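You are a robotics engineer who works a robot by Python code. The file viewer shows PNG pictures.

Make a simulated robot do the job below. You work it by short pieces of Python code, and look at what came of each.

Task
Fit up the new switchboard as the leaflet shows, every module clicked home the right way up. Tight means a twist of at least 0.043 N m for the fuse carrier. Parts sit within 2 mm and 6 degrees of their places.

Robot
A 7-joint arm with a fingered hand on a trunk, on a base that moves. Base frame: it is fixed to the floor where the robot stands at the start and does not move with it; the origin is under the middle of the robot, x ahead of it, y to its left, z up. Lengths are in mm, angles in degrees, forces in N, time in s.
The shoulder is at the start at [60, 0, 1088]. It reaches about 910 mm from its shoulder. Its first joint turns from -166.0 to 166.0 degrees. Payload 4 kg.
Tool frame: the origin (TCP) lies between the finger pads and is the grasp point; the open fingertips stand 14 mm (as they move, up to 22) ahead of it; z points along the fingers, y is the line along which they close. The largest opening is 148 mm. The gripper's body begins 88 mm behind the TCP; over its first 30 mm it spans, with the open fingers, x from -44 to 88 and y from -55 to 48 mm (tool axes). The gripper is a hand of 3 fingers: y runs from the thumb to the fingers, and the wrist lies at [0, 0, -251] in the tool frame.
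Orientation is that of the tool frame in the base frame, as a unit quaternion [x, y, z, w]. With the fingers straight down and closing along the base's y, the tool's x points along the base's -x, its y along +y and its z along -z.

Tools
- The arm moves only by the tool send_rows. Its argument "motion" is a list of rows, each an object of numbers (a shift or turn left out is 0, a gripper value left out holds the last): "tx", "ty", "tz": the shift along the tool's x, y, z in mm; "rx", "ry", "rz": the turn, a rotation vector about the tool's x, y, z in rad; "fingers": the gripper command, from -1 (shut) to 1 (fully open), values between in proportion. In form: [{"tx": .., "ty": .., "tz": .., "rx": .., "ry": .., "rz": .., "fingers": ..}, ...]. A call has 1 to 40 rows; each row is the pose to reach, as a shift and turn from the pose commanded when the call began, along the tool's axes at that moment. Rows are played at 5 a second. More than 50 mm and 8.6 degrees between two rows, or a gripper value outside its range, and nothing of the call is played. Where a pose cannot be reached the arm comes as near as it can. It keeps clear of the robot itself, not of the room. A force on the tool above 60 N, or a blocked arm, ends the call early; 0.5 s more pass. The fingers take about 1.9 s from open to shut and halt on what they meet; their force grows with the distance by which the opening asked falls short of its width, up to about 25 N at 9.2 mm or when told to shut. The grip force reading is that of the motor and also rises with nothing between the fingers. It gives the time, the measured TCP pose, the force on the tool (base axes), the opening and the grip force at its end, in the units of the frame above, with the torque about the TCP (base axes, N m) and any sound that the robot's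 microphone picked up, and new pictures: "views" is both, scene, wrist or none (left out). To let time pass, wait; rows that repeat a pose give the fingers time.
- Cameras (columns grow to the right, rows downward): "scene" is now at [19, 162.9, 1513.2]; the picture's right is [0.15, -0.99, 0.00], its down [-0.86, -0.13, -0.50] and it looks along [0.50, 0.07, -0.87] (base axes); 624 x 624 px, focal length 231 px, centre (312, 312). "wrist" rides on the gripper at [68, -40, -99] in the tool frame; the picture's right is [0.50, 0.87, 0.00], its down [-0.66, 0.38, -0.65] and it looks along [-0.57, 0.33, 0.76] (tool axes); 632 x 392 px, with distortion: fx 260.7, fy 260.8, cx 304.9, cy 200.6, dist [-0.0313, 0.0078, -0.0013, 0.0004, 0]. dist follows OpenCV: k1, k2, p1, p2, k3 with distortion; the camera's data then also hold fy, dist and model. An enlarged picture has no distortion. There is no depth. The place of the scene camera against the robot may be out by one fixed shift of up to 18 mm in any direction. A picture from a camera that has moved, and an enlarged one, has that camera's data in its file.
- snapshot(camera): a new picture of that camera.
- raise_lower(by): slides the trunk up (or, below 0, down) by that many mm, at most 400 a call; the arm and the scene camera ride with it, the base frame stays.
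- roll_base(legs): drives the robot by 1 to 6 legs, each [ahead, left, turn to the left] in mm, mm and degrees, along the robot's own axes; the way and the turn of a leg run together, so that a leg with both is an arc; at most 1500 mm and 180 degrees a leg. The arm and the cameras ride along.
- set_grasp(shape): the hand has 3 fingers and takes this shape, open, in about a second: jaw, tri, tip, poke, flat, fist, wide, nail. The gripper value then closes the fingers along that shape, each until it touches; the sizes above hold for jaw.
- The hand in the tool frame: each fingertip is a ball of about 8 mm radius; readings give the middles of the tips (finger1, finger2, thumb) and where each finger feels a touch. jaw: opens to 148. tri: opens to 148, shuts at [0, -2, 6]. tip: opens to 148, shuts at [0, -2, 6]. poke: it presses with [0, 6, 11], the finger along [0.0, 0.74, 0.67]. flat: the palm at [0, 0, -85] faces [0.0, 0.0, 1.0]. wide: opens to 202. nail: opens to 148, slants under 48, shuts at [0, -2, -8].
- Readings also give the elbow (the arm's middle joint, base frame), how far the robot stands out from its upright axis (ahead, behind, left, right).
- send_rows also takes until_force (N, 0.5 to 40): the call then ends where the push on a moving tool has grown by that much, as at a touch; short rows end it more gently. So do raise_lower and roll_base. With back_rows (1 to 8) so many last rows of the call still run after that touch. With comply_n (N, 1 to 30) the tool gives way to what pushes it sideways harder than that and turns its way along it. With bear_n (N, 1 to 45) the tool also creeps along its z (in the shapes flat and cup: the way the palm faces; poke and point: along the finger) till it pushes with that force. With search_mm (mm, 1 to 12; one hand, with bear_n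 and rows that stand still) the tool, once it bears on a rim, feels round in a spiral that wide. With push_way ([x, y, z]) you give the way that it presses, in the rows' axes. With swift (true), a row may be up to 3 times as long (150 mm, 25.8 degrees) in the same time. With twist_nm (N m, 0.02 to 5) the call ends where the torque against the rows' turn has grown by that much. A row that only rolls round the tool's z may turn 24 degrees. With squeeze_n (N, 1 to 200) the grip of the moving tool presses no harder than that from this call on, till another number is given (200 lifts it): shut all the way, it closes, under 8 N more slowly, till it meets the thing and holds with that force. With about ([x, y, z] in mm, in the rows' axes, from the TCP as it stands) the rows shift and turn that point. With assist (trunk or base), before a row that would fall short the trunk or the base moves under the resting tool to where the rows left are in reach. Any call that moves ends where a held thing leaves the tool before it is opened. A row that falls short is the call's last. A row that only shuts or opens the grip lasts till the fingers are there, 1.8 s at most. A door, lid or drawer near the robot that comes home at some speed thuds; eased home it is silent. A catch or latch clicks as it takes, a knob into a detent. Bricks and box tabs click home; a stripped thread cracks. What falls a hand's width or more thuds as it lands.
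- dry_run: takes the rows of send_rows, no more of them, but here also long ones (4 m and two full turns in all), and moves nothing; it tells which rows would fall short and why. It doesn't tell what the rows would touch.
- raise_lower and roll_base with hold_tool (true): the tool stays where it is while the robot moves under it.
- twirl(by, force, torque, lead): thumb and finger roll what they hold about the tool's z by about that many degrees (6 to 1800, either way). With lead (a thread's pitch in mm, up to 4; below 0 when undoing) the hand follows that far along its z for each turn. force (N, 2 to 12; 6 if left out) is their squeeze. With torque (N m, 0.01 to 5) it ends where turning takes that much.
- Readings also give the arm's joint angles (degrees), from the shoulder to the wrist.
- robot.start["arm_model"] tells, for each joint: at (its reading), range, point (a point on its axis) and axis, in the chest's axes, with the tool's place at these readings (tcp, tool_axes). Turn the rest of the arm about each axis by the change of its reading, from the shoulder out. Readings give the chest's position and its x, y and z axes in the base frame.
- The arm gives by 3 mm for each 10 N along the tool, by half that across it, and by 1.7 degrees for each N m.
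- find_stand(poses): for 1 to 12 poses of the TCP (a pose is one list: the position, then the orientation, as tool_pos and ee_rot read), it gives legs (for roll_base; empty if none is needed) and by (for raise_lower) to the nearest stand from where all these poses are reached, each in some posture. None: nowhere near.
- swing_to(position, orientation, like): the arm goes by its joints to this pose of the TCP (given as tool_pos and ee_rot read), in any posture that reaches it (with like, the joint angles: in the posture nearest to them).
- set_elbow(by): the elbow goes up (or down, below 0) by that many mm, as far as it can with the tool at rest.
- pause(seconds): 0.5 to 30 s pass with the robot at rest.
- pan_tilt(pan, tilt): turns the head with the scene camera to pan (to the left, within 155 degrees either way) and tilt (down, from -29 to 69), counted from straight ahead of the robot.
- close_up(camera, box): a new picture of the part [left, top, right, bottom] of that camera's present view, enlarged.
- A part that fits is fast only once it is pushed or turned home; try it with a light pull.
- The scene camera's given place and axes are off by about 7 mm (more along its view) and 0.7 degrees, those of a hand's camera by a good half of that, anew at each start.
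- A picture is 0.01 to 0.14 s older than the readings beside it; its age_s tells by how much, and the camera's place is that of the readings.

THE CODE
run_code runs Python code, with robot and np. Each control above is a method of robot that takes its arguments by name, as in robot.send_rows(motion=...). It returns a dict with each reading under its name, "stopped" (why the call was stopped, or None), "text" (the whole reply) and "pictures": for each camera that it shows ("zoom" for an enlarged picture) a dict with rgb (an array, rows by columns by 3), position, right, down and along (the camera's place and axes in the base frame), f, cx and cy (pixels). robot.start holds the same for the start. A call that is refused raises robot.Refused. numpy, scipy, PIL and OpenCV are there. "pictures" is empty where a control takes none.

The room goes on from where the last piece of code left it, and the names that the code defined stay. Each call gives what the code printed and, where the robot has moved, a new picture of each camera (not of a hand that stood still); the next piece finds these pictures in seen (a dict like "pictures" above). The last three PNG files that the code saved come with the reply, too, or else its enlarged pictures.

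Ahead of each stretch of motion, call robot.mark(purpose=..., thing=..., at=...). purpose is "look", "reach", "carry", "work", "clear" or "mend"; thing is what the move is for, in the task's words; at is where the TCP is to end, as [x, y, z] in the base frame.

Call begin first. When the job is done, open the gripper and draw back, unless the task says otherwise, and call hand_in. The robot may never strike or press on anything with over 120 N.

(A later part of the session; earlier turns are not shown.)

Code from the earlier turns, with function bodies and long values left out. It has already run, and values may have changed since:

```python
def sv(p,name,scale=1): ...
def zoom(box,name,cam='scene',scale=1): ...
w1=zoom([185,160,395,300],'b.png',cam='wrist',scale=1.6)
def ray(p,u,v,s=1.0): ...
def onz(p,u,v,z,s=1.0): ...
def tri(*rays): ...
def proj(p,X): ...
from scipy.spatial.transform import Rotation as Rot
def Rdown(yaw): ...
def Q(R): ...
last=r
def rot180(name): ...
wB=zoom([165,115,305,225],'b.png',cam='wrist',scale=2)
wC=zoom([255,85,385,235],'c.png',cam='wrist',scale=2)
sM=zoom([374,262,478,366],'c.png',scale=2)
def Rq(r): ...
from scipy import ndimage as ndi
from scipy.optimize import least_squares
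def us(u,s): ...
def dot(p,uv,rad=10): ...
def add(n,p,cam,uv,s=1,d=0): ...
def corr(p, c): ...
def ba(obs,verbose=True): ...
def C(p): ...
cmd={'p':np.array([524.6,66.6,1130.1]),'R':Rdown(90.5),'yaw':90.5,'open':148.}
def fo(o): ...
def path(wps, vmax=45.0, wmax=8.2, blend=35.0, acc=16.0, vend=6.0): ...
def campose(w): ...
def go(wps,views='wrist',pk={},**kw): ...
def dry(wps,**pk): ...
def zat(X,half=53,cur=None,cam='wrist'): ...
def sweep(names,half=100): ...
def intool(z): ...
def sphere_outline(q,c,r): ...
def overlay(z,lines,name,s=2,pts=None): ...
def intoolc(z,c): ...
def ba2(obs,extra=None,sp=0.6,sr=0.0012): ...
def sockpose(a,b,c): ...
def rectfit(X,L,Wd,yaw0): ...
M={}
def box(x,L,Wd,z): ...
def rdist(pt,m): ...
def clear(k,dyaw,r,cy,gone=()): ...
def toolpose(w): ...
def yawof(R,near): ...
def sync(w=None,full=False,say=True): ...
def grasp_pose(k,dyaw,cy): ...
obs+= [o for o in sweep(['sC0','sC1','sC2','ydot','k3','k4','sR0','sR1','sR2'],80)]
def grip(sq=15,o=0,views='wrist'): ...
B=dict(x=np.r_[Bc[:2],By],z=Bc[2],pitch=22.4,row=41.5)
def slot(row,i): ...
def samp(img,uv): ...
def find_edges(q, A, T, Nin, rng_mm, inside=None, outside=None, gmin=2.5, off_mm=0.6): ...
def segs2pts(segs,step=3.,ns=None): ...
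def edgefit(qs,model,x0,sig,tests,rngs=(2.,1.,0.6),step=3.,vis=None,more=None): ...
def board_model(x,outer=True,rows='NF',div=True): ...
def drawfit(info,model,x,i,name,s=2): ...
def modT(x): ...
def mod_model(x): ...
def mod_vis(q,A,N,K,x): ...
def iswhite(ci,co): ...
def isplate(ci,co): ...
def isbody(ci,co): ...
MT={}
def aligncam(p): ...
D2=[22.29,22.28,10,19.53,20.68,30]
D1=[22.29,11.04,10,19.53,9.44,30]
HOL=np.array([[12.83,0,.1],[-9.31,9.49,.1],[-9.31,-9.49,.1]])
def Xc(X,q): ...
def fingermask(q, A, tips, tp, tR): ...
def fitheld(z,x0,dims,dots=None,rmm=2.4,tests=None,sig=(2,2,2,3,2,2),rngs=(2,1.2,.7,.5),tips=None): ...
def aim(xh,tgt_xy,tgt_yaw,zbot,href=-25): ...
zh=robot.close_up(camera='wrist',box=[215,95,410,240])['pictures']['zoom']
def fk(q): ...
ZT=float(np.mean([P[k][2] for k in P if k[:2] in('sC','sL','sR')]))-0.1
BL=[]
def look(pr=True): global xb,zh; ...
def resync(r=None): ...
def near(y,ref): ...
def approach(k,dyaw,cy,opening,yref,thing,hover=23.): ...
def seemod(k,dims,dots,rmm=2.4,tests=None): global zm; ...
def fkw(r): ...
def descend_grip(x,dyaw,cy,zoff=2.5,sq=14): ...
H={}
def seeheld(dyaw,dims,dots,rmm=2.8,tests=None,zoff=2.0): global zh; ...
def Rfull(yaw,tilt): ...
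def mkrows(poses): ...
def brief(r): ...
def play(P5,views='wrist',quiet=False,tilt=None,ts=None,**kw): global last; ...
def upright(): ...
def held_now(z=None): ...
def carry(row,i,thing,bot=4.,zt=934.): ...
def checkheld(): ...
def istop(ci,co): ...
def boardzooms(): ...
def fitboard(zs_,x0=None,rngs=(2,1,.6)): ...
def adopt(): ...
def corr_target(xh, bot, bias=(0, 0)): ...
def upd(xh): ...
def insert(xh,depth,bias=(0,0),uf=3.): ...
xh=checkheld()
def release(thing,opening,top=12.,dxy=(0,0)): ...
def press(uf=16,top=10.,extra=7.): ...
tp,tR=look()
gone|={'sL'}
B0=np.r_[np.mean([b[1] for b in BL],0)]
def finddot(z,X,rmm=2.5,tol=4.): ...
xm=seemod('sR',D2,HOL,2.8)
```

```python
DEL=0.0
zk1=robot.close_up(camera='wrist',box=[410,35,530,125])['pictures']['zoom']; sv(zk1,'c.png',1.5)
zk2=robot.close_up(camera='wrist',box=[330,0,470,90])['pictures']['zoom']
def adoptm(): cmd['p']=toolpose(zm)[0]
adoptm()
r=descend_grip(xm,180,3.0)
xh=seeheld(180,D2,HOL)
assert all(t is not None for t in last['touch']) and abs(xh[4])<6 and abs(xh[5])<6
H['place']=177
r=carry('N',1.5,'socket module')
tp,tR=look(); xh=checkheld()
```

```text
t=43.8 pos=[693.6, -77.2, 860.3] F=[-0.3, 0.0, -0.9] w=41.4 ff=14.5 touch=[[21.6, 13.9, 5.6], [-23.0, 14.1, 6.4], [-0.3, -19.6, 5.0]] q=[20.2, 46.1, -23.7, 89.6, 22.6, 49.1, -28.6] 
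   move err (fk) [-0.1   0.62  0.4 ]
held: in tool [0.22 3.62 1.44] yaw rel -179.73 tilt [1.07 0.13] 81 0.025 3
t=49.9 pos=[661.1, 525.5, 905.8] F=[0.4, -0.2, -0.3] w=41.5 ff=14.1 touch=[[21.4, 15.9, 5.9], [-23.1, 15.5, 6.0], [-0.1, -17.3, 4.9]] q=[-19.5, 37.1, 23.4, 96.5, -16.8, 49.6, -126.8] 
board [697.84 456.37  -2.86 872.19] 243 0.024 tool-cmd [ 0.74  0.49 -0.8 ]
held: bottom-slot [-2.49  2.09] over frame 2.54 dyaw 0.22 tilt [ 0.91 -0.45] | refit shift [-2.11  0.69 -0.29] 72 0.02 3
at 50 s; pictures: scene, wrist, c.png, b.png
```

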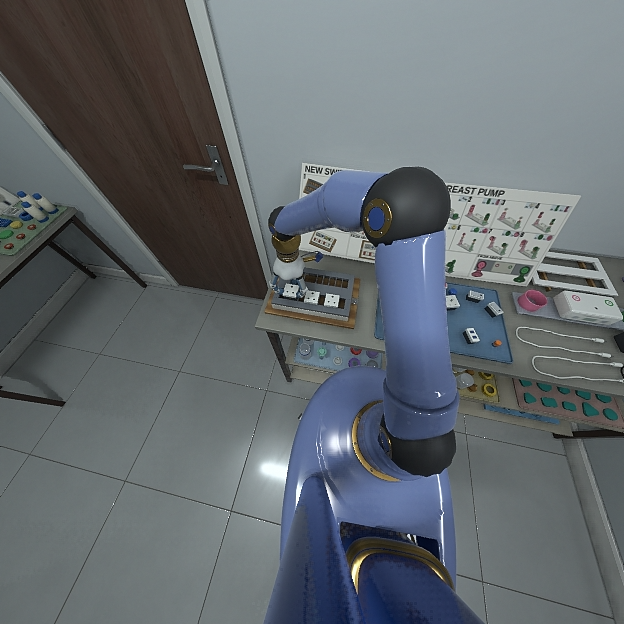

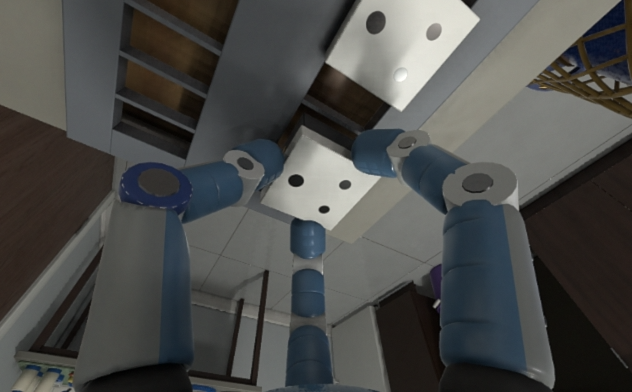

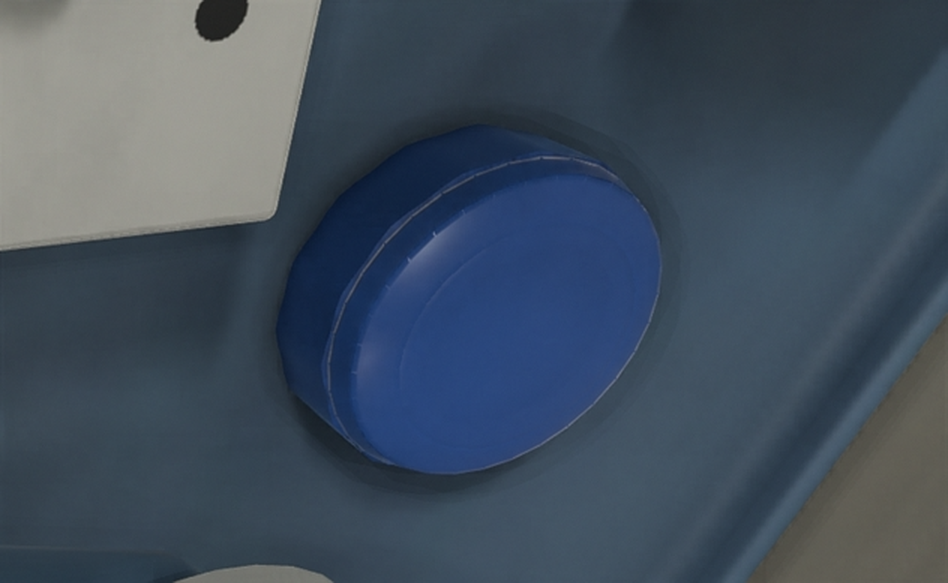

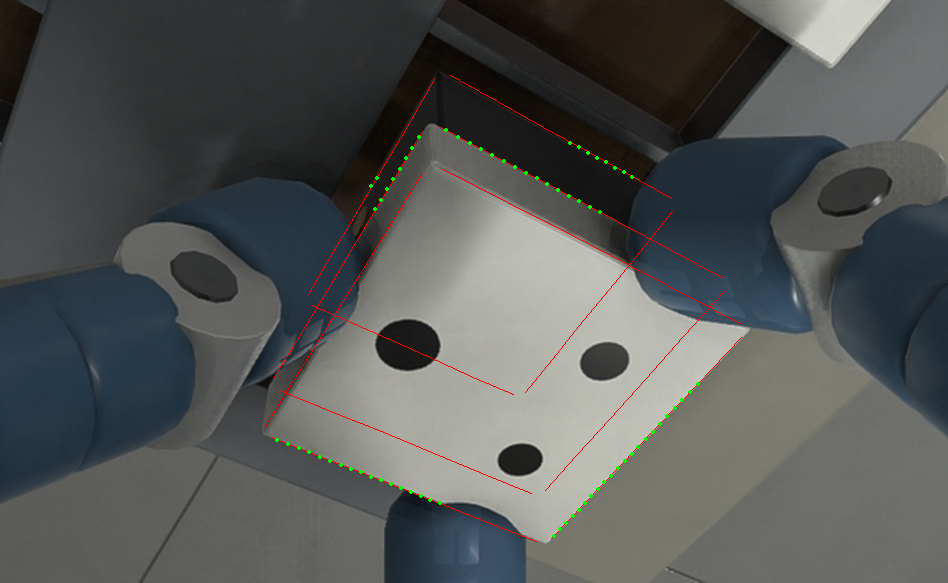

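```python
def refit():
    x=checkheld(); upd(x); x=checkheld(); upd(x); return x
def lineup(xh,bot=1.8,bias=(0,0)):
    upd(xh); adopt(); t=corr_target(xh,bot,bias); p=cmd['p']; dz=p[2]-t[2]
    if dz<4: P5=[[*((t[:2]*2+p[:2])/3),p[2]-dz*.2,t[3],0],[*t,0]]
    else: P5=[[*((t[:2]*2+p[:2])/3),p[2]-.5,t[3],0],[*t[:2],p[2]-2,t[3],0]]+[[*t[:2],z_,t[3],0] for z_ in np.linspace(p[2]-2,t[2],int(dz/5)+2)[1:]]
    return play(P5)
xh=refit()
r=lineup(xh)
tp,tR=look(); xh=refit()
c,R=modT(xh); e=(c+R@[0,0,-30])[:2]-slot(*H['slot'])
if np.abs(e).max()<1.8:
    r=insert(xh,14.5); tp,tR=look(); xh=checkheld()
```

```text
held: bottom-slot [-2.49  2.09] over frame 2.54 dyaw 0.22 tilt [ 0.91 -0.45] | refit shift [-2.11  0.69 -0.29] 72 0.02 3
held: bottom-slot [-2.52  2.15] over frame 2.46 dyaw 0.26 tilt [ 0.98 -0.52] | refit shift [-0.03  0.05 -0.07] 70 0.017 3
t=50.5 pos=[662.9, 524.5, 906.0] F=[-0.1, -0.5, -1.7] w=40.7 ff=13.9 touch=[[22.3, 16.0, 5.7], [-24.0, 15.9, 5.9], [0.0, -15.6, 4.5]] q=[-19.2, 37.3, 23.4, 96.3, -16.8, 49.6, -127.0] 
board [698.3  457.17  -2.9  871.87] 233 0.02 tool-cmd [1.36 0.77 0.1 ]
held: bottom-slot [-0.31  0.79] over frame 1.80 dyaw -0.12 tilt [ 1.13 -0.42] | refit shift [-0.21  0.13 -0.05] 73 0.026 3
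held: bottom-slot [-0.32  0.78] over frame 1.80 dyaw -0.12 tilt [ 1.12 -0.41] | refit shift [-0.   -0.01  0.  ] 72 0.024 3
t=52.2 pos=[665.2, 524.5, 889.9] F=[-0.6, -0.3, 0.0] w=40.7 ff=14.2 touch=[[22.3, 16.0, 6.0], [-23.7, 16.2, 6.2], [-0.1, -15.6, 4.5]] q=[-19.5, 38.9, 22.9, 96.6, -17.7, 47.8, -126.6] 
board [698.26 456.49  -2.88 871.14] 220 0.027 tool-cmd [ 2.11 -0.2  -0.07]
held: bottom-slot [0.51 0.03] over frame -13.74 dyaw 0.23 tilt [ 0.76 -0.24] | refit shift [-0.21 -0.31  0.15] 67 0.014 3
at 52 s; pictures: scene, wrist, b.png
```

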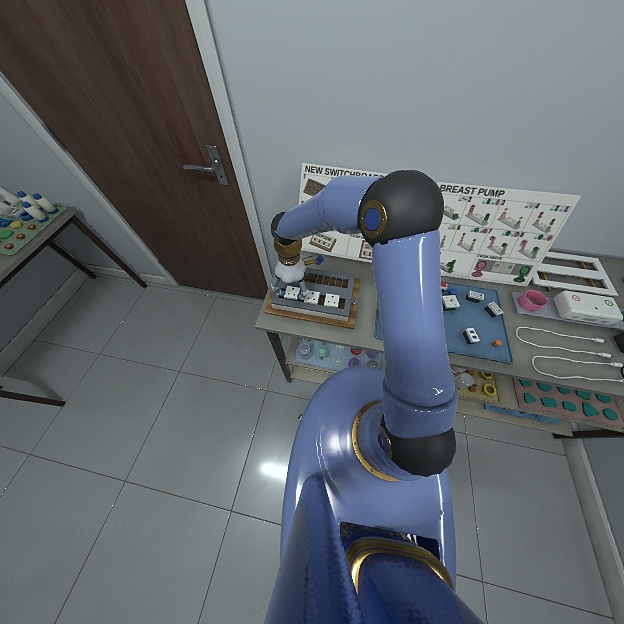

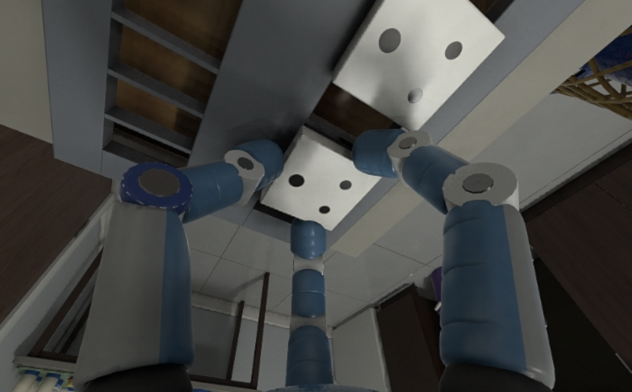

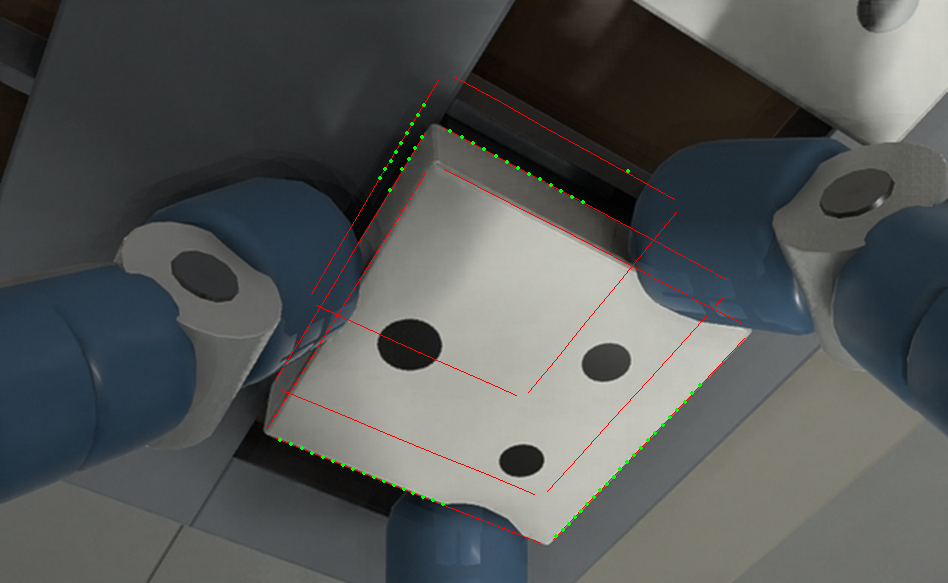

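```python
r=release('socket module',52)
r=press(extra=8)
tp,tR=look(); print('tool over frame',tp[2]-B['z']); adopt()
gone|={'sR'}
for k in M:
    if k in gone or k=='reg': continue
    for dy in (0,180): print(k,dy,round(near(M[k]['x'][2]+dy,0)),[(float(a),b) for a,b in clear(k,dy,27,8,gone)])
# rocker size and dot place from the near pictures
zz=[o for o in obs if o[0]=='ydot']; print([o[1]['position'] for o in zz])
zy=zz[-1][1]; sv(zy,'a.png',1.6)
```

```text
t=55.9 pos=[660.5, 524.2, 900.4] F=[-0.1, 0.5, 0.4] w=0.0 ff=14.7 touch=None q=[-20.3, 37.4, 22.9, 96.8, -17.8, 49.5, -125.6] 
t=57.8 pos=[658.2, 525.5, 896.1] F=[0.3, -0.1, 2.3] w=0.0 ff=14.3 touch=None q=[-20.3, 37.9, 22.9, 97.1, -18.2, 48.7, -125.3] ['heard: snap', "stopped in row 6: the force on the tool changed by as much as was asked; the commanded pose now lies on the row's line, as far along as the tool got"]
board [697.41 456.66  -2.88 872.63] 214 0.014 tool-cmd [1.   0.08 0.22]
tool over frame 23.91942543127152
blank 0 19 [(60.0, 'reg'), (13.5, 'reg'), (39.8, 'reg')]
blank 180 -161 [(12.4, 'reg'), (58.9, 'reg'), (39.7, 'reg')]
yel 0 -117 [(52.7, 'blank'), (81.1, 'g1'), (49.9, 'g1')]
yel 180 63 [(70.6, 'g1'), (51.7, 'blank'), (84.4, 'blank')]
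g1 0 170 [(49.5, 'r1'), (37.8, 'r1'), (5.5, 'r1')]
g1 180 -10 [(27.1, 'r1'), (41.4, 'r1'), (67.2, 'r1')]
r1 0 153 [(21.2, 'g1'), (30.5, 'green'), (3.0, 'green')]
r1 180 -27 [(19.6, 'green'), (31.7, 'g1'), (10.0, 'g1')]
green 0 92 [(-0.3, 'r1'), (21.0, 'g2'), (40.1, 'r1')]
green 180 -88 [(19.7, 'g2'), (5.0, 'r1'), (27.7, 'r1')]
g2 0 85 [(20.6, 'green'), (-8.0, 'fuse'), (19.7, 'r2')]
g2 180 -95 [(-8.0, 'fuse'), (19.3, 'green'), (14.6, 'fuse')]
fuse 0 84 [(-8.0, 'g2'), (37.2, 'g2'), (8.3, 'r2')]
fuse 180 -96 [(34.5, 'r2'), (-8.0, 'g2'), (22.2, 'g2')]
r2 0 28 [(12.2, 'g2'), (53.9, 'r3'), (49.4, 'g2')]
r2 180 -152 [(47.4, 'r3'), (14.0, 'g2'), (24.0, 'fuse')]
r3 0 -96 [(59.8, 'reg'), (15.5, 'reg'), (37.5, 'r2')]
r3 180 84 [(19.1, 'reg'), (63.3, 'reg'), (28.1, 'reg')]
usb 0 15 [(91.4, 'yel'), (92.7, 'reg'), (126.4, 'yel')]
usb 180 -165 [(103.5, 'reg'), (93.9, 'yel'), (61.4, 'reg')]
g3 0 81 [(31.5, 'gR'), (56.7, 'gR'), (12.2, 'gR')]
g3 180 -99 [(49.3, 'gR'), (20.6, 'gR'), (37.7, 'reg')]
gR 0 34 [(32.6, 'g3'), (40.5, 'g3'), (70.3, 'g3')]
gR 180 -146 [(49.4, 'g3'), (42.9, 'g3'), (2.9, 'g3')]
[array([  19. ,  162.9, 1513.2]), array([ 241.2, -200. , 1230.1]), array([ 231.3,  388.8, 1513.2]), array([ 456.2,   27.1, 1229.1]), array([ 538.5,    8.4, 1029.7]), array([543. ,   3.4, 958.4])]
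at 58 s; pictures: scene, wrist, a.png
```

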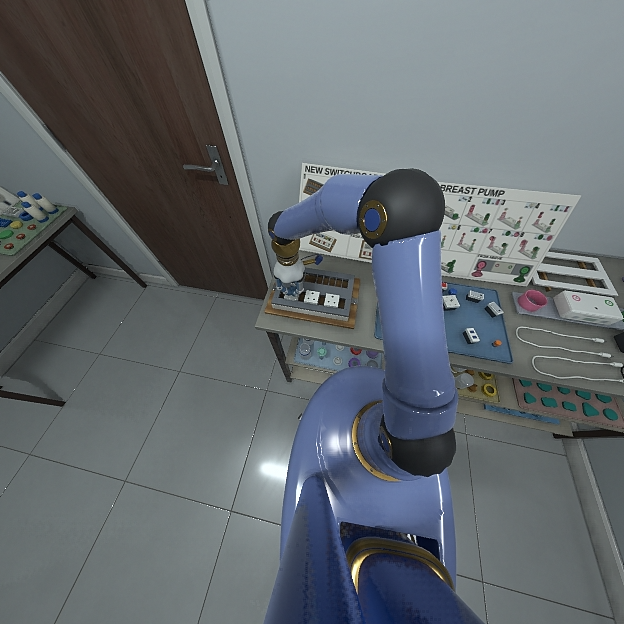

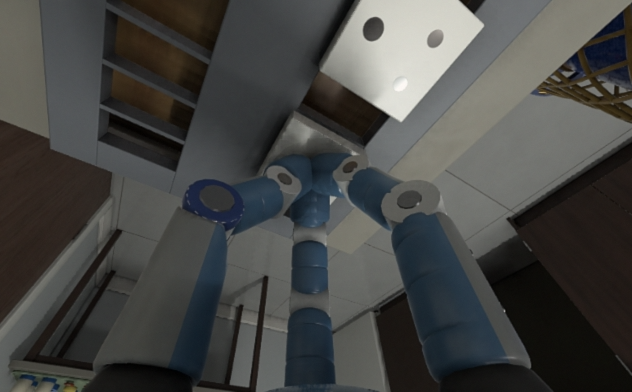

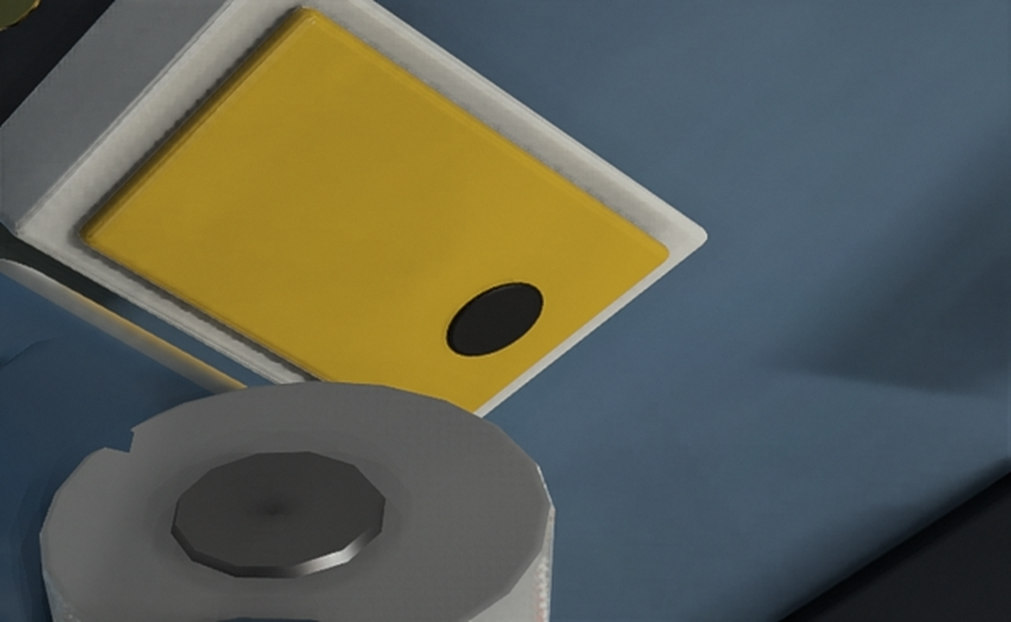

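```python
DOT=np.array([[-12.0,0,2.0]])
r=approach('r1',0,9,35,153,'red switch module')
xm=seemod('r1',D1,DOT,2.5)
```

```text
t=60.2 pos=[662.8, 195.1, 882.6] F=[-0.7, 0.5, 0.8] w=35.0 ff=0.2 touch=None q=[17.9, 26.0, 14.7, 120.0, -10.7, 35.2, -148.5] 
r1 seen [655.97 199.79 859.28 154.32] map [655.11 199.03 153.08] 50 0.085 1 tool-cmd [-0.12  0.37 -0.18]
at 60 s; pictures: scene, wrist, a.png
```

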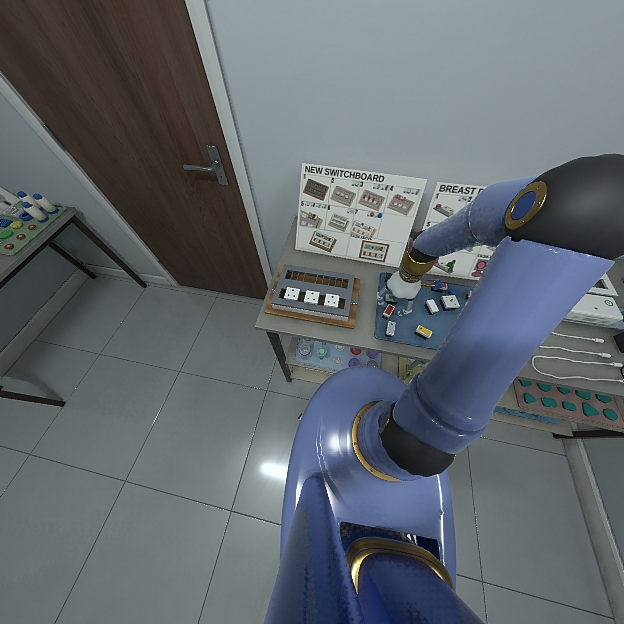

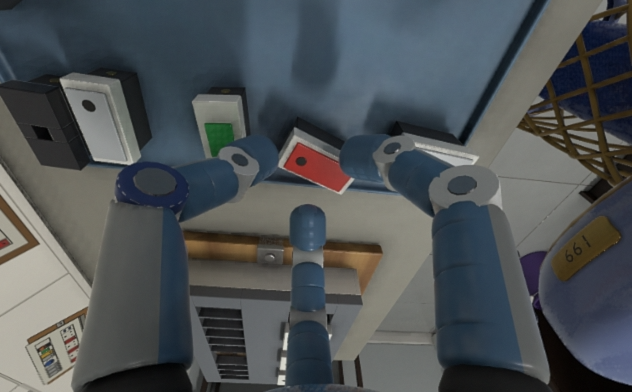

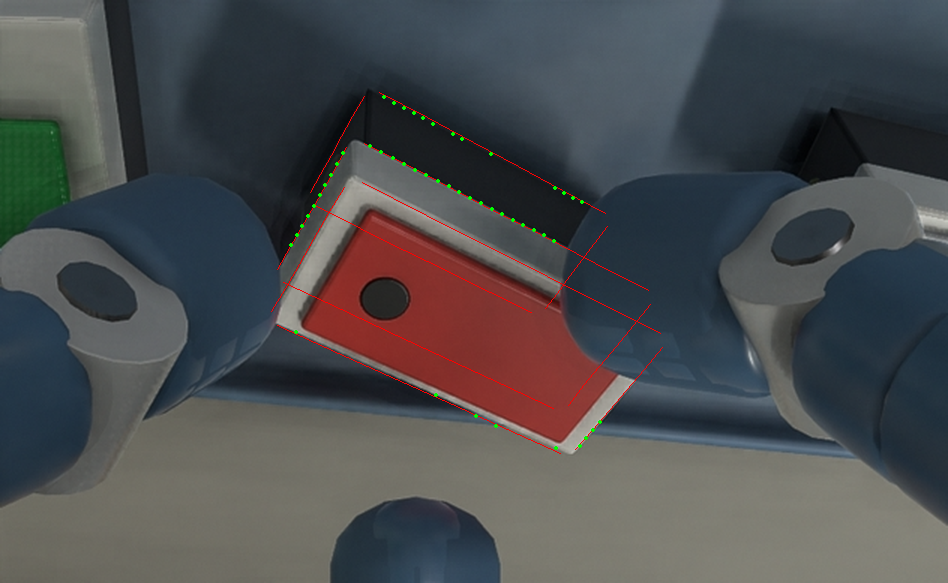

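```python
_mm=mod_model; _mv=mod_vis
def mod_model(x):
    S=_mm(x)
    if len(x)>12:
        c,R=modT(x); rl,rw,rh=x[12:15]; W=lambda *p:c+R@np.array(p,float)
        for k,(sg,ax) in enumerate([(1,0),(-1,0),(1,1),(-1,1)]):
            E=lambda a,b,z,m=1.2:(W(sg*a,-b+m,z),W(sg*a,b-m,z)) if ax==0 else (W(-a+m,sg*b,z),W(a-m,sg*b,z))
            n=R@(np.array([sg,0,0.]) if ax==0 else np.array([0,sg,0.]))
            S.append((*E(rl-.1,rw-.1,rh-.1),-n,'rt%d'%k)); S.append((*E(rl,rw,0),-n,'rb%d'%k))
    return S
def mod_vis(q,A,N,K,x):
    ok=_mv(q,A,N,K,x); c,R=modT(x); pc=R.T@(q['position']-c)
    for k,(sg,ax) in enumerate([(1,0),(-1,0),(1,1),(-1,1)]):
        sl=(sg*pc[ax]-x[6+ax])/pc[2]
        if sl<-0.01: ok|=K=='rt%d'%k
        if sl>0.05: ok|=K=='rb%d'%k
    return ok
sat=lambda c:(c.max()-c.min())/max(c.max(),1)
def iswhite(ci,co): return ci.min()>60 and sat(ci)<0.22 and co.mean()<ci.mean()-12 and co[0]<co[2]*1.9+10
def isplate(ci,co): return ci.min()>38 and sat(ci)<0.3 and co.max()<ci.max()-12 and co.max()<70
def isrock(ci,co): return sat(ci)>0.4 and ci[2]<ci.max()*0.7 and sat(co)<0.3
for k in range(4): MT.update({'top%d'%k:iswhite,'pl%d'%k:isplate,'rt%d'%k:isrock,'rb%d'%k:isrock})
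def fitheld(z,x0,dims,dots=None,rmm=2.4,tests=None,sig=(2,2,2,3,2,2),rngs=(2,1.2,.7,.5),tips=None,dsig=None,dotw=0.04):
    q=C(z); tp,tR=toolpose(z); found=[]
    x0=np.r_[x0,dims]
    if dots is not None:
        c,R=modT(x0)
        for h in dots:
            d=finddot(z,c+R@h,rmm,4.5)
            if d is not None: found.append((h,d))
        if found:
            e=np.mean([onz(q,*d,(c+R@h)[2])-(c+R@h) for h,d in found],0); x0[:2]+=e[:2]
    def more(x):
        c,R=modT(x); return np.concatenate([(proj(q,c+R@h)[0]-d)*np.linalg.norm(c-q['position'])/q['f']/dotw for h,d in found]) if found else []
    vis=lambda q,A,N,K,x: mod_vis(q,A,N,K,x)&(fingermask(q,A,tips,tp,tR) if tips is not None else True)
    x,info=edgefit([q],mod_model,x0,list(sig)+(list(dsig) if dsig else [0]*len(dims)),tests or MT,rngs=rngs,step=1.0,vis=vis,more=more); info['dots']=len(found); info['found']=found
    return x,info
def fingermask(q,A,tips,tp,tR):
    ok=np.ones(len(A),bool); o=q['position']; d=A-o; L=np.linalg.norm(d,axis=1); d=d/L[:,None]
    for t in tips:
        t=np.array(t); rad=np.r_[t[:2],0]/np.linalg.norm(t[:2]); kn=rad*62+[0,0,-52]
        for s_ in np.linspace(0,1,14):
            c=tp+tR@(t+(kn-t)*s_); pr=d@(c-o); dist=np.linalg.norm(np.cross(d,c-o),axis=1)
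            ok&=~((dist<(8.5 if s_==0 else 11))&(pr<L+2))
    return ok
x,info=fitheld(zm,xm[:6],D1+[19,8.6,1.8],DOT,2.5,sig=(2,2,1,3,0,0),rngs=(1.2,.8,.5,.4),tips=last['fingertips'],dsig=[0,.3,0,0,.3,0,1,1,1],dotw=1.)
print(x,info['n'],info['med']); c,R=modT(x); print('dot',R.T@(onz(C(zm),*info['found'][0][1],x[2]+x[14]+.15)-c))
drawfit(info,mod_model,x,0,'a.png',2)
```

```text
[655.85 199.48 859.45 154.68   0.     0.    22.29  10.91  10.    19.53   8.93  30.    18.65   8.96   1.71] 179 0.018731455132835622
dot [-11.84  -0.18   1.86]
at 60 s; pictures: a.png
```

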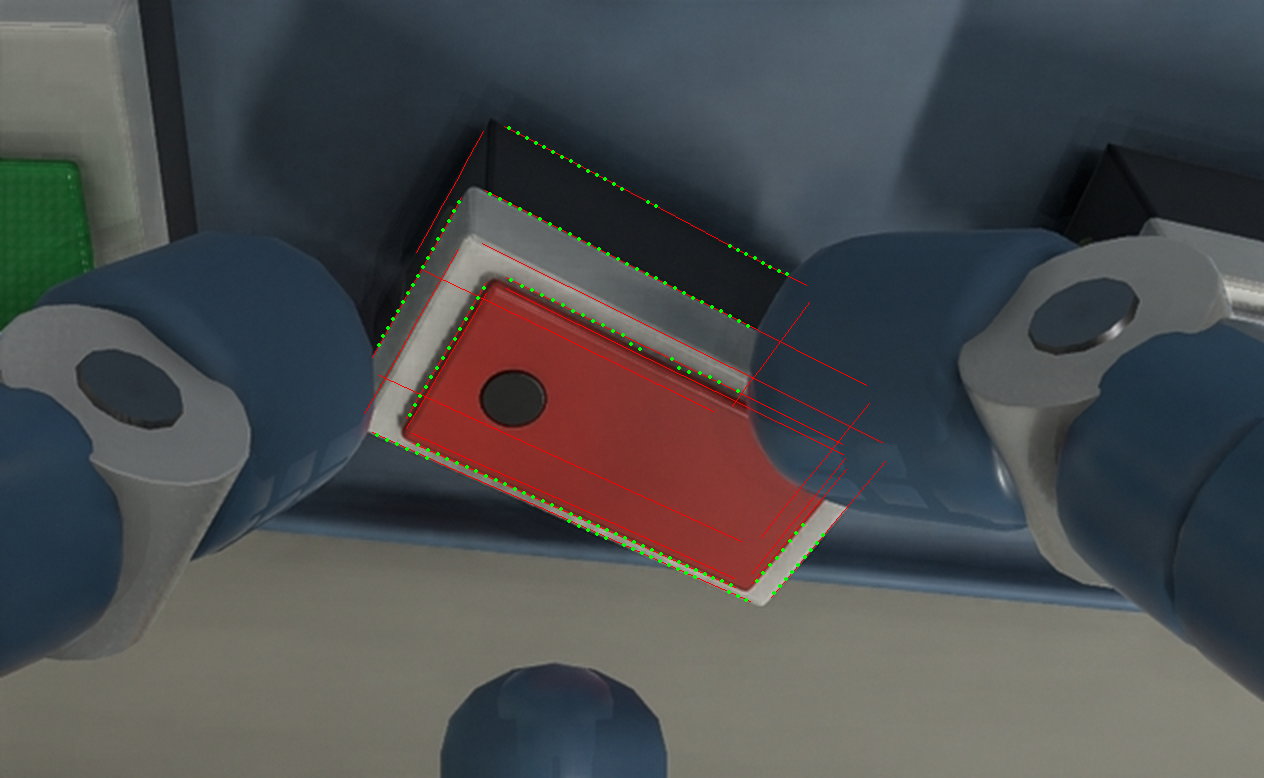

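```python
def multifit(items,dims,dsig):
    # items: (picture, x,y,z,yaw); shared dims, own pose per picture
    dims=np.array(dims,float); poses=[np.array(i[1],float) for i in items]; dsig=np.array(dsig,float)
    for it in range(3):
        F=[]
        for j,(z,_) in enumerate(items):
            x,info=edgefit([C(z)],mod_model,np.r_[poses[j],0,0,dims],[1,1,1,2,0,0]+[0]*len(dims),MT,rngs=((1.5,1,.6) if it==0 else (.5,)),step=1.0,vis=mod_vis); poses[j]=x[:4]
            F.append((C(z),segs2pts(mod_model(x),1.0)[4],x.copy(),info))
        G=[]
        for q,ns,x,info in F:
            A,T,N,K,_=segs2pts(mod_model(x),ns=ns); qq=info['qs'][0]; uv=np.zeros((len(A),2));n=uv.copy();ok=np.zeros(len(A),bool);sc=np.ones(len(A))
            for k in set(K):
                m=K==k; uv[m],n[m],ok[m],sc[m]=find_edges(qq,A[m],T[m],N[m],.5,MT.get(k))
            G.append((q,ns,uv,n,ok&mod_vis(q,A,N,K,x),sc))
        def f(y):
            d=y[:len(dims)]; res=[(d-dims)/dsig]
            for j,(q,ns,uv,n,ok,sc) in enumerate(G):
                pz=y[len(dims)+4*j:len(dims)+4*j+4]; A=segs2pts(mod_model(np.r_[pz,0,0,d]),ns=ns)[0]
                res+=[((proj(q,A[ok])-uv[ok])*n[ok]).sum(1)/sc[ok]/0.06,(pz[2:3]-ZT)/0.8]
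            return np.concatenate(res)
        s=least_squares(f,np.r_[dims,np.concatenate(poses)],loss='cauchy'); dims=s.x[:len(dims)]; poses=list(s.x[len(dims):].reshape(-1,4))
    print(dims,[g[4].sum() for g in G],np.median(np.abs(s.fun))*.06); print(np.array(poses)); return dims,poses
mp=lambda k:[*M[k]['x'][:2],ZT,M[k]['x'][2]]
items=[(zm,x[:4]),(wC,mp('yel')),(sM,mp('yel')),(w1,mp('yel')),(wB,mp('r2')),(wB,mp('r3')),(wC,mp('r1')),(sM,mp('r1')),(sM,mp('r2')),(sM,mp('r3'))]
dd,pp=multifit(items,D1+[18.7,9,1.7],[.01,.3,.01,.01,.3,.01,1,1,1])
```

```text
[22.27 10.93 10.25 19.52  9.17 30.16 18.74  8.78  1.86] [np.int64(187), np.int64(230), np.int64(182), np.int64(203), np.int64(200), np.int64(182), np.int64(217), np.int64(156), np.int64(227), np.int64(225)] 0.03244746796682302
[[ 655.81  199.93  858.95  154.66]
 [ 593.83   88.96  860.66 -116.27]
 [ 598.7    85.83  850.54 -116.31]
 [ 600.84   93.42  851.75 -116.28]
 [ 794.63  117.11  860.46   27.36]
 [ 784.17   17.88  862.23  -96.48]
 [ 655.46  198.33  858.12  154.57]
 [ 656.76  198.44  856.46  154.61]
 [ 797.64  117.6   857.22   27.37]
 [ 788.06   18.1   857.98  -96.57]]
at 60 s; pictures: none, as the robot has not moved
```

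```python
D1=[22.28,10.98,10.1,19.53,9.27,30.05]; DS=D1+[18.72,8.8,1.82]
x,info=fitheld(zm,x[:6],DS,DOT,2.5,sig=(2,2,1,3,0,0),rngs=(.8,.5,.4),tips=last['fingertips'],dotw=2.)
print(x[:4],info['n'],info['med']); c,R=modT(x); dp=R.T@(onz(C(zm),*info['found'][0][1],x[2]+2.0)-c); print('dot',dp)
DOT=np.array([[dp[0],0,2.0]]); xm=x
adoptm()
r=descend_grip(xm,0,8.5,zoff=3.0,sq=12)
xh=seeheld(0,DS,DOT,2.5)
```

```text
[655.85 199.9  858.97 154.72] 177 0.05583291205809422
dot [-11.93   0.02   2.  ]
t=62.5 pos=[664.3, 193.7, 860.4] F=[-0.4, 0.3, 0.2] w=23.5 ff=12.4 touch=[[11.2, 9.1, 5.4], [-10.9, 9.4, 5.0], [-0.3, -11.1, 4.4]] q=[17.2, 29.1, 14.0, 120.1, -12.5, 32.2, -148.2] 
   move err (fk) [ 0.5  -1.14 -0.05]
held: in tool [ 1.51 10.68  0.41] yaw rel -0.31 tilt [-0.3  -3.51] 118 0.05 1
at 62 s; pictures: scene, wrist, b.png
```

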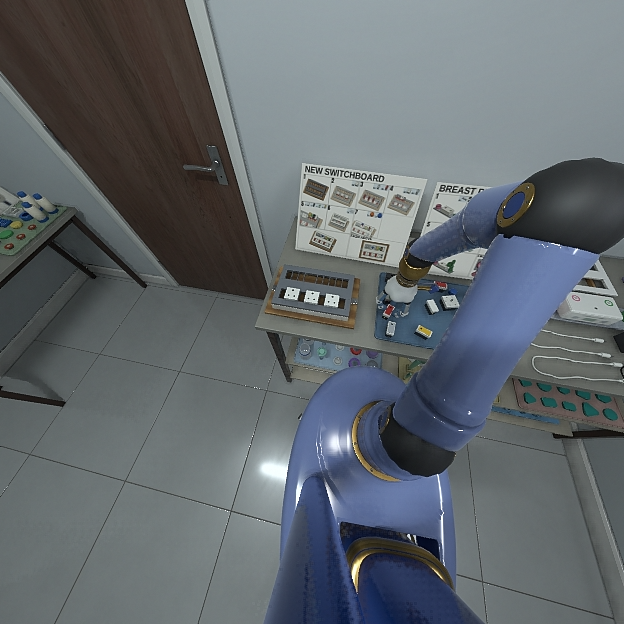

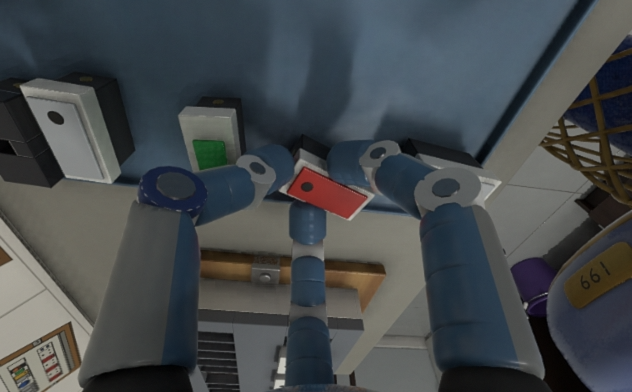

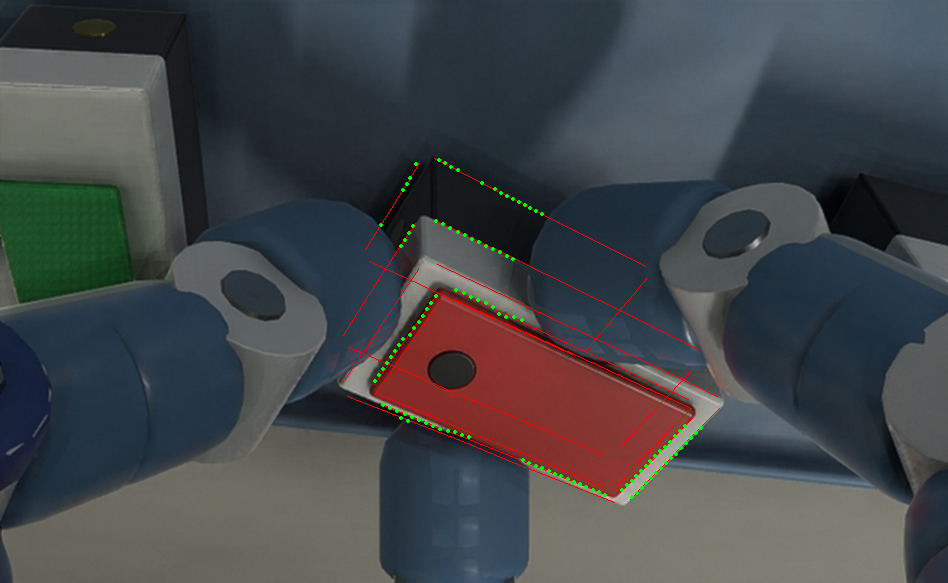

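```python
_fe=find_edges
def find_edges(q,A,T,Nin,rng_mm,inside=None,**k): return _fe(q,A,T,Nin,rng_mm,inside,off_mm=0.6 if inside is istop else 0.35)
def isrock(ci,co): return sat(ci)>0.4 and ci[2]<ci.max()*0.7 and sat(co)<0.3 and co[2]<co[0]+8
def isrockT(ci,co): return sat(ci)>0.35 and ci[2]<ci.max()*0.7 and sat(co)<0.3 and co.min()>60 and co[2]<co[0]+8
def iswhite(ci,co): return ci.min()>55 and sat(ci)<0.25 and co.mean()<ci.mean()-10 and co[0]<co[2]*1.9+10
for k in range(4): MT.update({'top%d'%k:iswhite,'pl%d'%k:isplate,'rt%d'%k:isrockT,'rb%d'%k:isrock})
def score(info,x):
    q=info['qs'][0]; uv,n,ok,sc=info['F'][0]; A=segs2pts(mod_model(x),ns=info['ns'])[0] if 'ns' in info else None
    return info['n']*info['inl1']
_ef=edgefit
def edgefit(qs,model,x0,sig,tests,rngs=(2.,1.,0.6),step=3.,vis=None,more=None):
    ns=segs2pts(model(np.array(x0,float)),step)[4]
    x,info=_ef(qs,model,x0,sig,tests,rngs,step,vis,more); A=segs2pts(model(x),ns=ns)[0]
    e=np.concatenate([((proj(q,A[ok])-uv[ok])*n[ok]).sum(1)/sc[ok] for q,(uv,n,ok,sc) in zip(info['qs'],info['F']) if ok.any()])
    info['score']=float(np.exp(-0.5*(e/0.08)**2).sum()); return x,info
def robustheld(z,x0,dims,dots,rmm,tests,sig=(2,2,1.5,3,3,3)):
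    best=None; tp,tR=toolpose(z); vd=np.array(x0[:3])-C(z)['position']; vd/=np.linalg.norm(vd)
    for dd,tx,ty,rg in [(0,0,0,(1.5,1,.6,.4)),(0,0,0,(.6,.5,.4,.4)),(1.5,0,0,(.8,.6,.4,.4)),(-1.5,0,0,(.8,.6,.4,.4)),(0,2.5,0,(.8,.6,.4,.4)),(0,-2.5,0,(.8,.6,.4,.4)),(0,0,2.5,(.8,.6,.4,.4)),(0,0,-2.5,(.8,.6,.4,.4))]:
        xx=np.array(x0[:6],float); xx[:3]+=vd*dd; xx[4]+=tx; xx[5]+=ty
        try: x,info=fitheld(z,xx,dims,dots,rmm,tests=tests,sig=sig,rngs=rg,tips=last['fingertips'],dotw=0.06)
        except ValueError: continue
        if best is None or info['score']>best[1]['score']: best=(x,info)
    return best
def heldzoom(dims):
    return robot.close_up(camera='wrist',box=[215,95,410,240] if dims[1]>20 else [235,115,405,235])['pictures']['zoom']
def seeheld(dyaw,dims,dots,rmm=2.8,tests=None,zoff=2.0):
    global zh
    zh=heldzoom(dims); tp,tR=toolpose(zh)
    tc=last['touch']; half=dims[0] if abs(near(dyaw,0))<45 or abs(near(dyaw,0))>135 else dims[1]
    c0=tp+tR@[(tc[0][0]+tc[1][0])/2+.5,tc[2][1]+half+.3,zoff]
    x,info=robustheld(zh,[*c0,yawof(tR,0)-dyaw,0,0],dims,dots,rmm,tests)
    c,R=modT(x); H.update(c=tR.T@(c-tp),R=tR.T@R,dims=dims,dots=dots,rmm=rmm,tests=tests,ref=zh,dyaw=dyaw)
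    print('held: in tool',H['c'],'yaw rel %.2f'%near(x[3]-yawof(tR,x[3]),0),'tilt',x[4:6],info['n'],round(info['med'],3),round(info['score']),info['dots']); drawfit(info,mod_model,x,0,'b.png',1.8); return x
def checkheld():
    global zh
    zh=heldzoom(H['dims']); tp,tR=toolpose(zh)
    c,R=held_now(); rv=np.degrees(Rot.from_matrix(R@Rot.from_euler('z',np.arctan2(R[1,0],R[0,0])).as_matrix().T).as_rotvec())
    x0=[*c,np.degrees(np.arctan2(R[1,0],R[0,0])),rv[0],rv[1]]
    x,info=robustheld(zh,x0,H['dims'],H['dots'],H['rmm'],H['tests'],sig=(1,1,.6,1.5,1.5,1.5))
    c2,R2=modT(x); d=c2+R2@[0,0,-30]-(c+R@[0,0,-30]); s=slot(*H['slot']); b=c2+R2@[0,0,-30]; upd(x)
    H['err']=b[:2]-s; H['bot']=b[2]-B['z']
    print('held: foot-slot',b[:2]-s,'top-slot',c2[:2]-s,'over frame %.2f'%(b[2]-B['z']),'dyaw %.2f'%near(x[3]-B['x'][2],0),'tilt',x[4:6],'| shift',d,'tool',H['c'],info['n'],round(info['med'],3),round(info['score']),info['dots'])
    drawfit(info,mod_model,x,0,'b.png',1.8); return x
import time; t0=time.time()
xh=seeheld(0,DS,DOT,2.5); print(time.time()-t0)
```

```text
held: in tool [ 0.39 11.2   1.99] yaw rel 0.58 tilt [-1.27 -0.21] 124 0.025 105 1
4.48868989944458
at 62 s; pictures: b.png
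```

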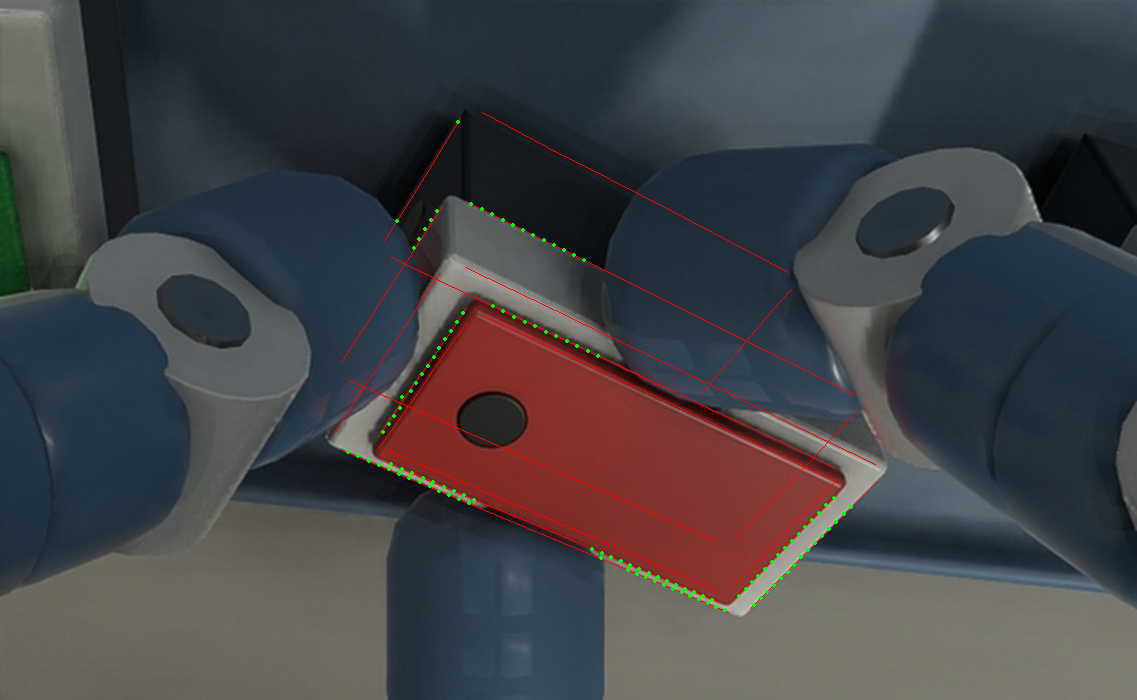

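```python
def isbody(ci,co): return ci.max()<58 and ci[2]<ci[0]+16 and np.abs(co-ci).max()>4 and co.max()>ci.max()
for k in range(4): MT['bot%d'%k]=isbody
def find_edges(q,A,T,Nin,rng_mm,inside=None,**k): return _fe(q,A,T,Nin,rng_mm,inside,off_mm=0.6 if inside in(istop,isbody) else 0.35,gmin=1.2 if inside is isbody else 2.5)
xh=seeheld(0,DS,DOT,2.5)
H['place']=0
r=carry('N',0,'red switch module',bot=14,zt=936)
tp,tR=look(); xh=checkheld()
def seated(row,i,dims,dots,rmm):
    c=np.r_[slot(row,i),B['z']+10]; z=zat(c,110)
    x,info=fitheld(z,[*c,B['x'][2],0,0],dims,dots,rmm,sig=(1,1,1,1,0,0),rngs=(1,.6,.4),tips=last['fingertips'])
    print('seated',row,i,'off',x[:3]-c,'dyaw %.2f'%(x[3]-B['x'][2]),info['n'],round(info['med'],3),info['dots']); drawfit(info,mod_model,x,0,'a.png',1.5); return x
seated('N',4.5,D2,HOL,2.8); seated('N',1.5,D2,HOL,2.8)
```

```text
held: in tool [-0.14 11.61  2.84] yaw rel 0.98 tilt [-0.04 -0.05] 140 0.048 100 1
t=67.6 pos=[648.1, 560.7, 916.1] F=[0.9, -0.5, -0.7] w=24.1 ff=11.8 touch=[[10.9, 9.7, 4.3], [-11.0, 9.3, 4.8], [0.4, -11.6, 4.3]] q=[-48.3, 36.5, -9.7, 92.4, 6.8, 51.8, 40.4] 
board [696.39 457.66  -3.01 871.65] 291 0.057 tool-cmd [-0.54  1.38 -2.75]
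held: foot-slot [0.09 0.45] top-slot [0.65 0.72] over frame 12.43 dyaw -0.16 tilt [-0.53  1.06] | shift [-0.16  0.24  1.  ] tool [ 0.26 11.99  1.84] 125 0.029 109 1
seated N 4.5 off [ 0.35 -1.64 -0.7 ] dyaw 0.27 118 0.013 3
seated N 1.5 off [-0.   -1.23 -0.98] dyaw 0.33 34 0.012 1
at 68 s; pictures: scene, wrist, b.png, a.png
```

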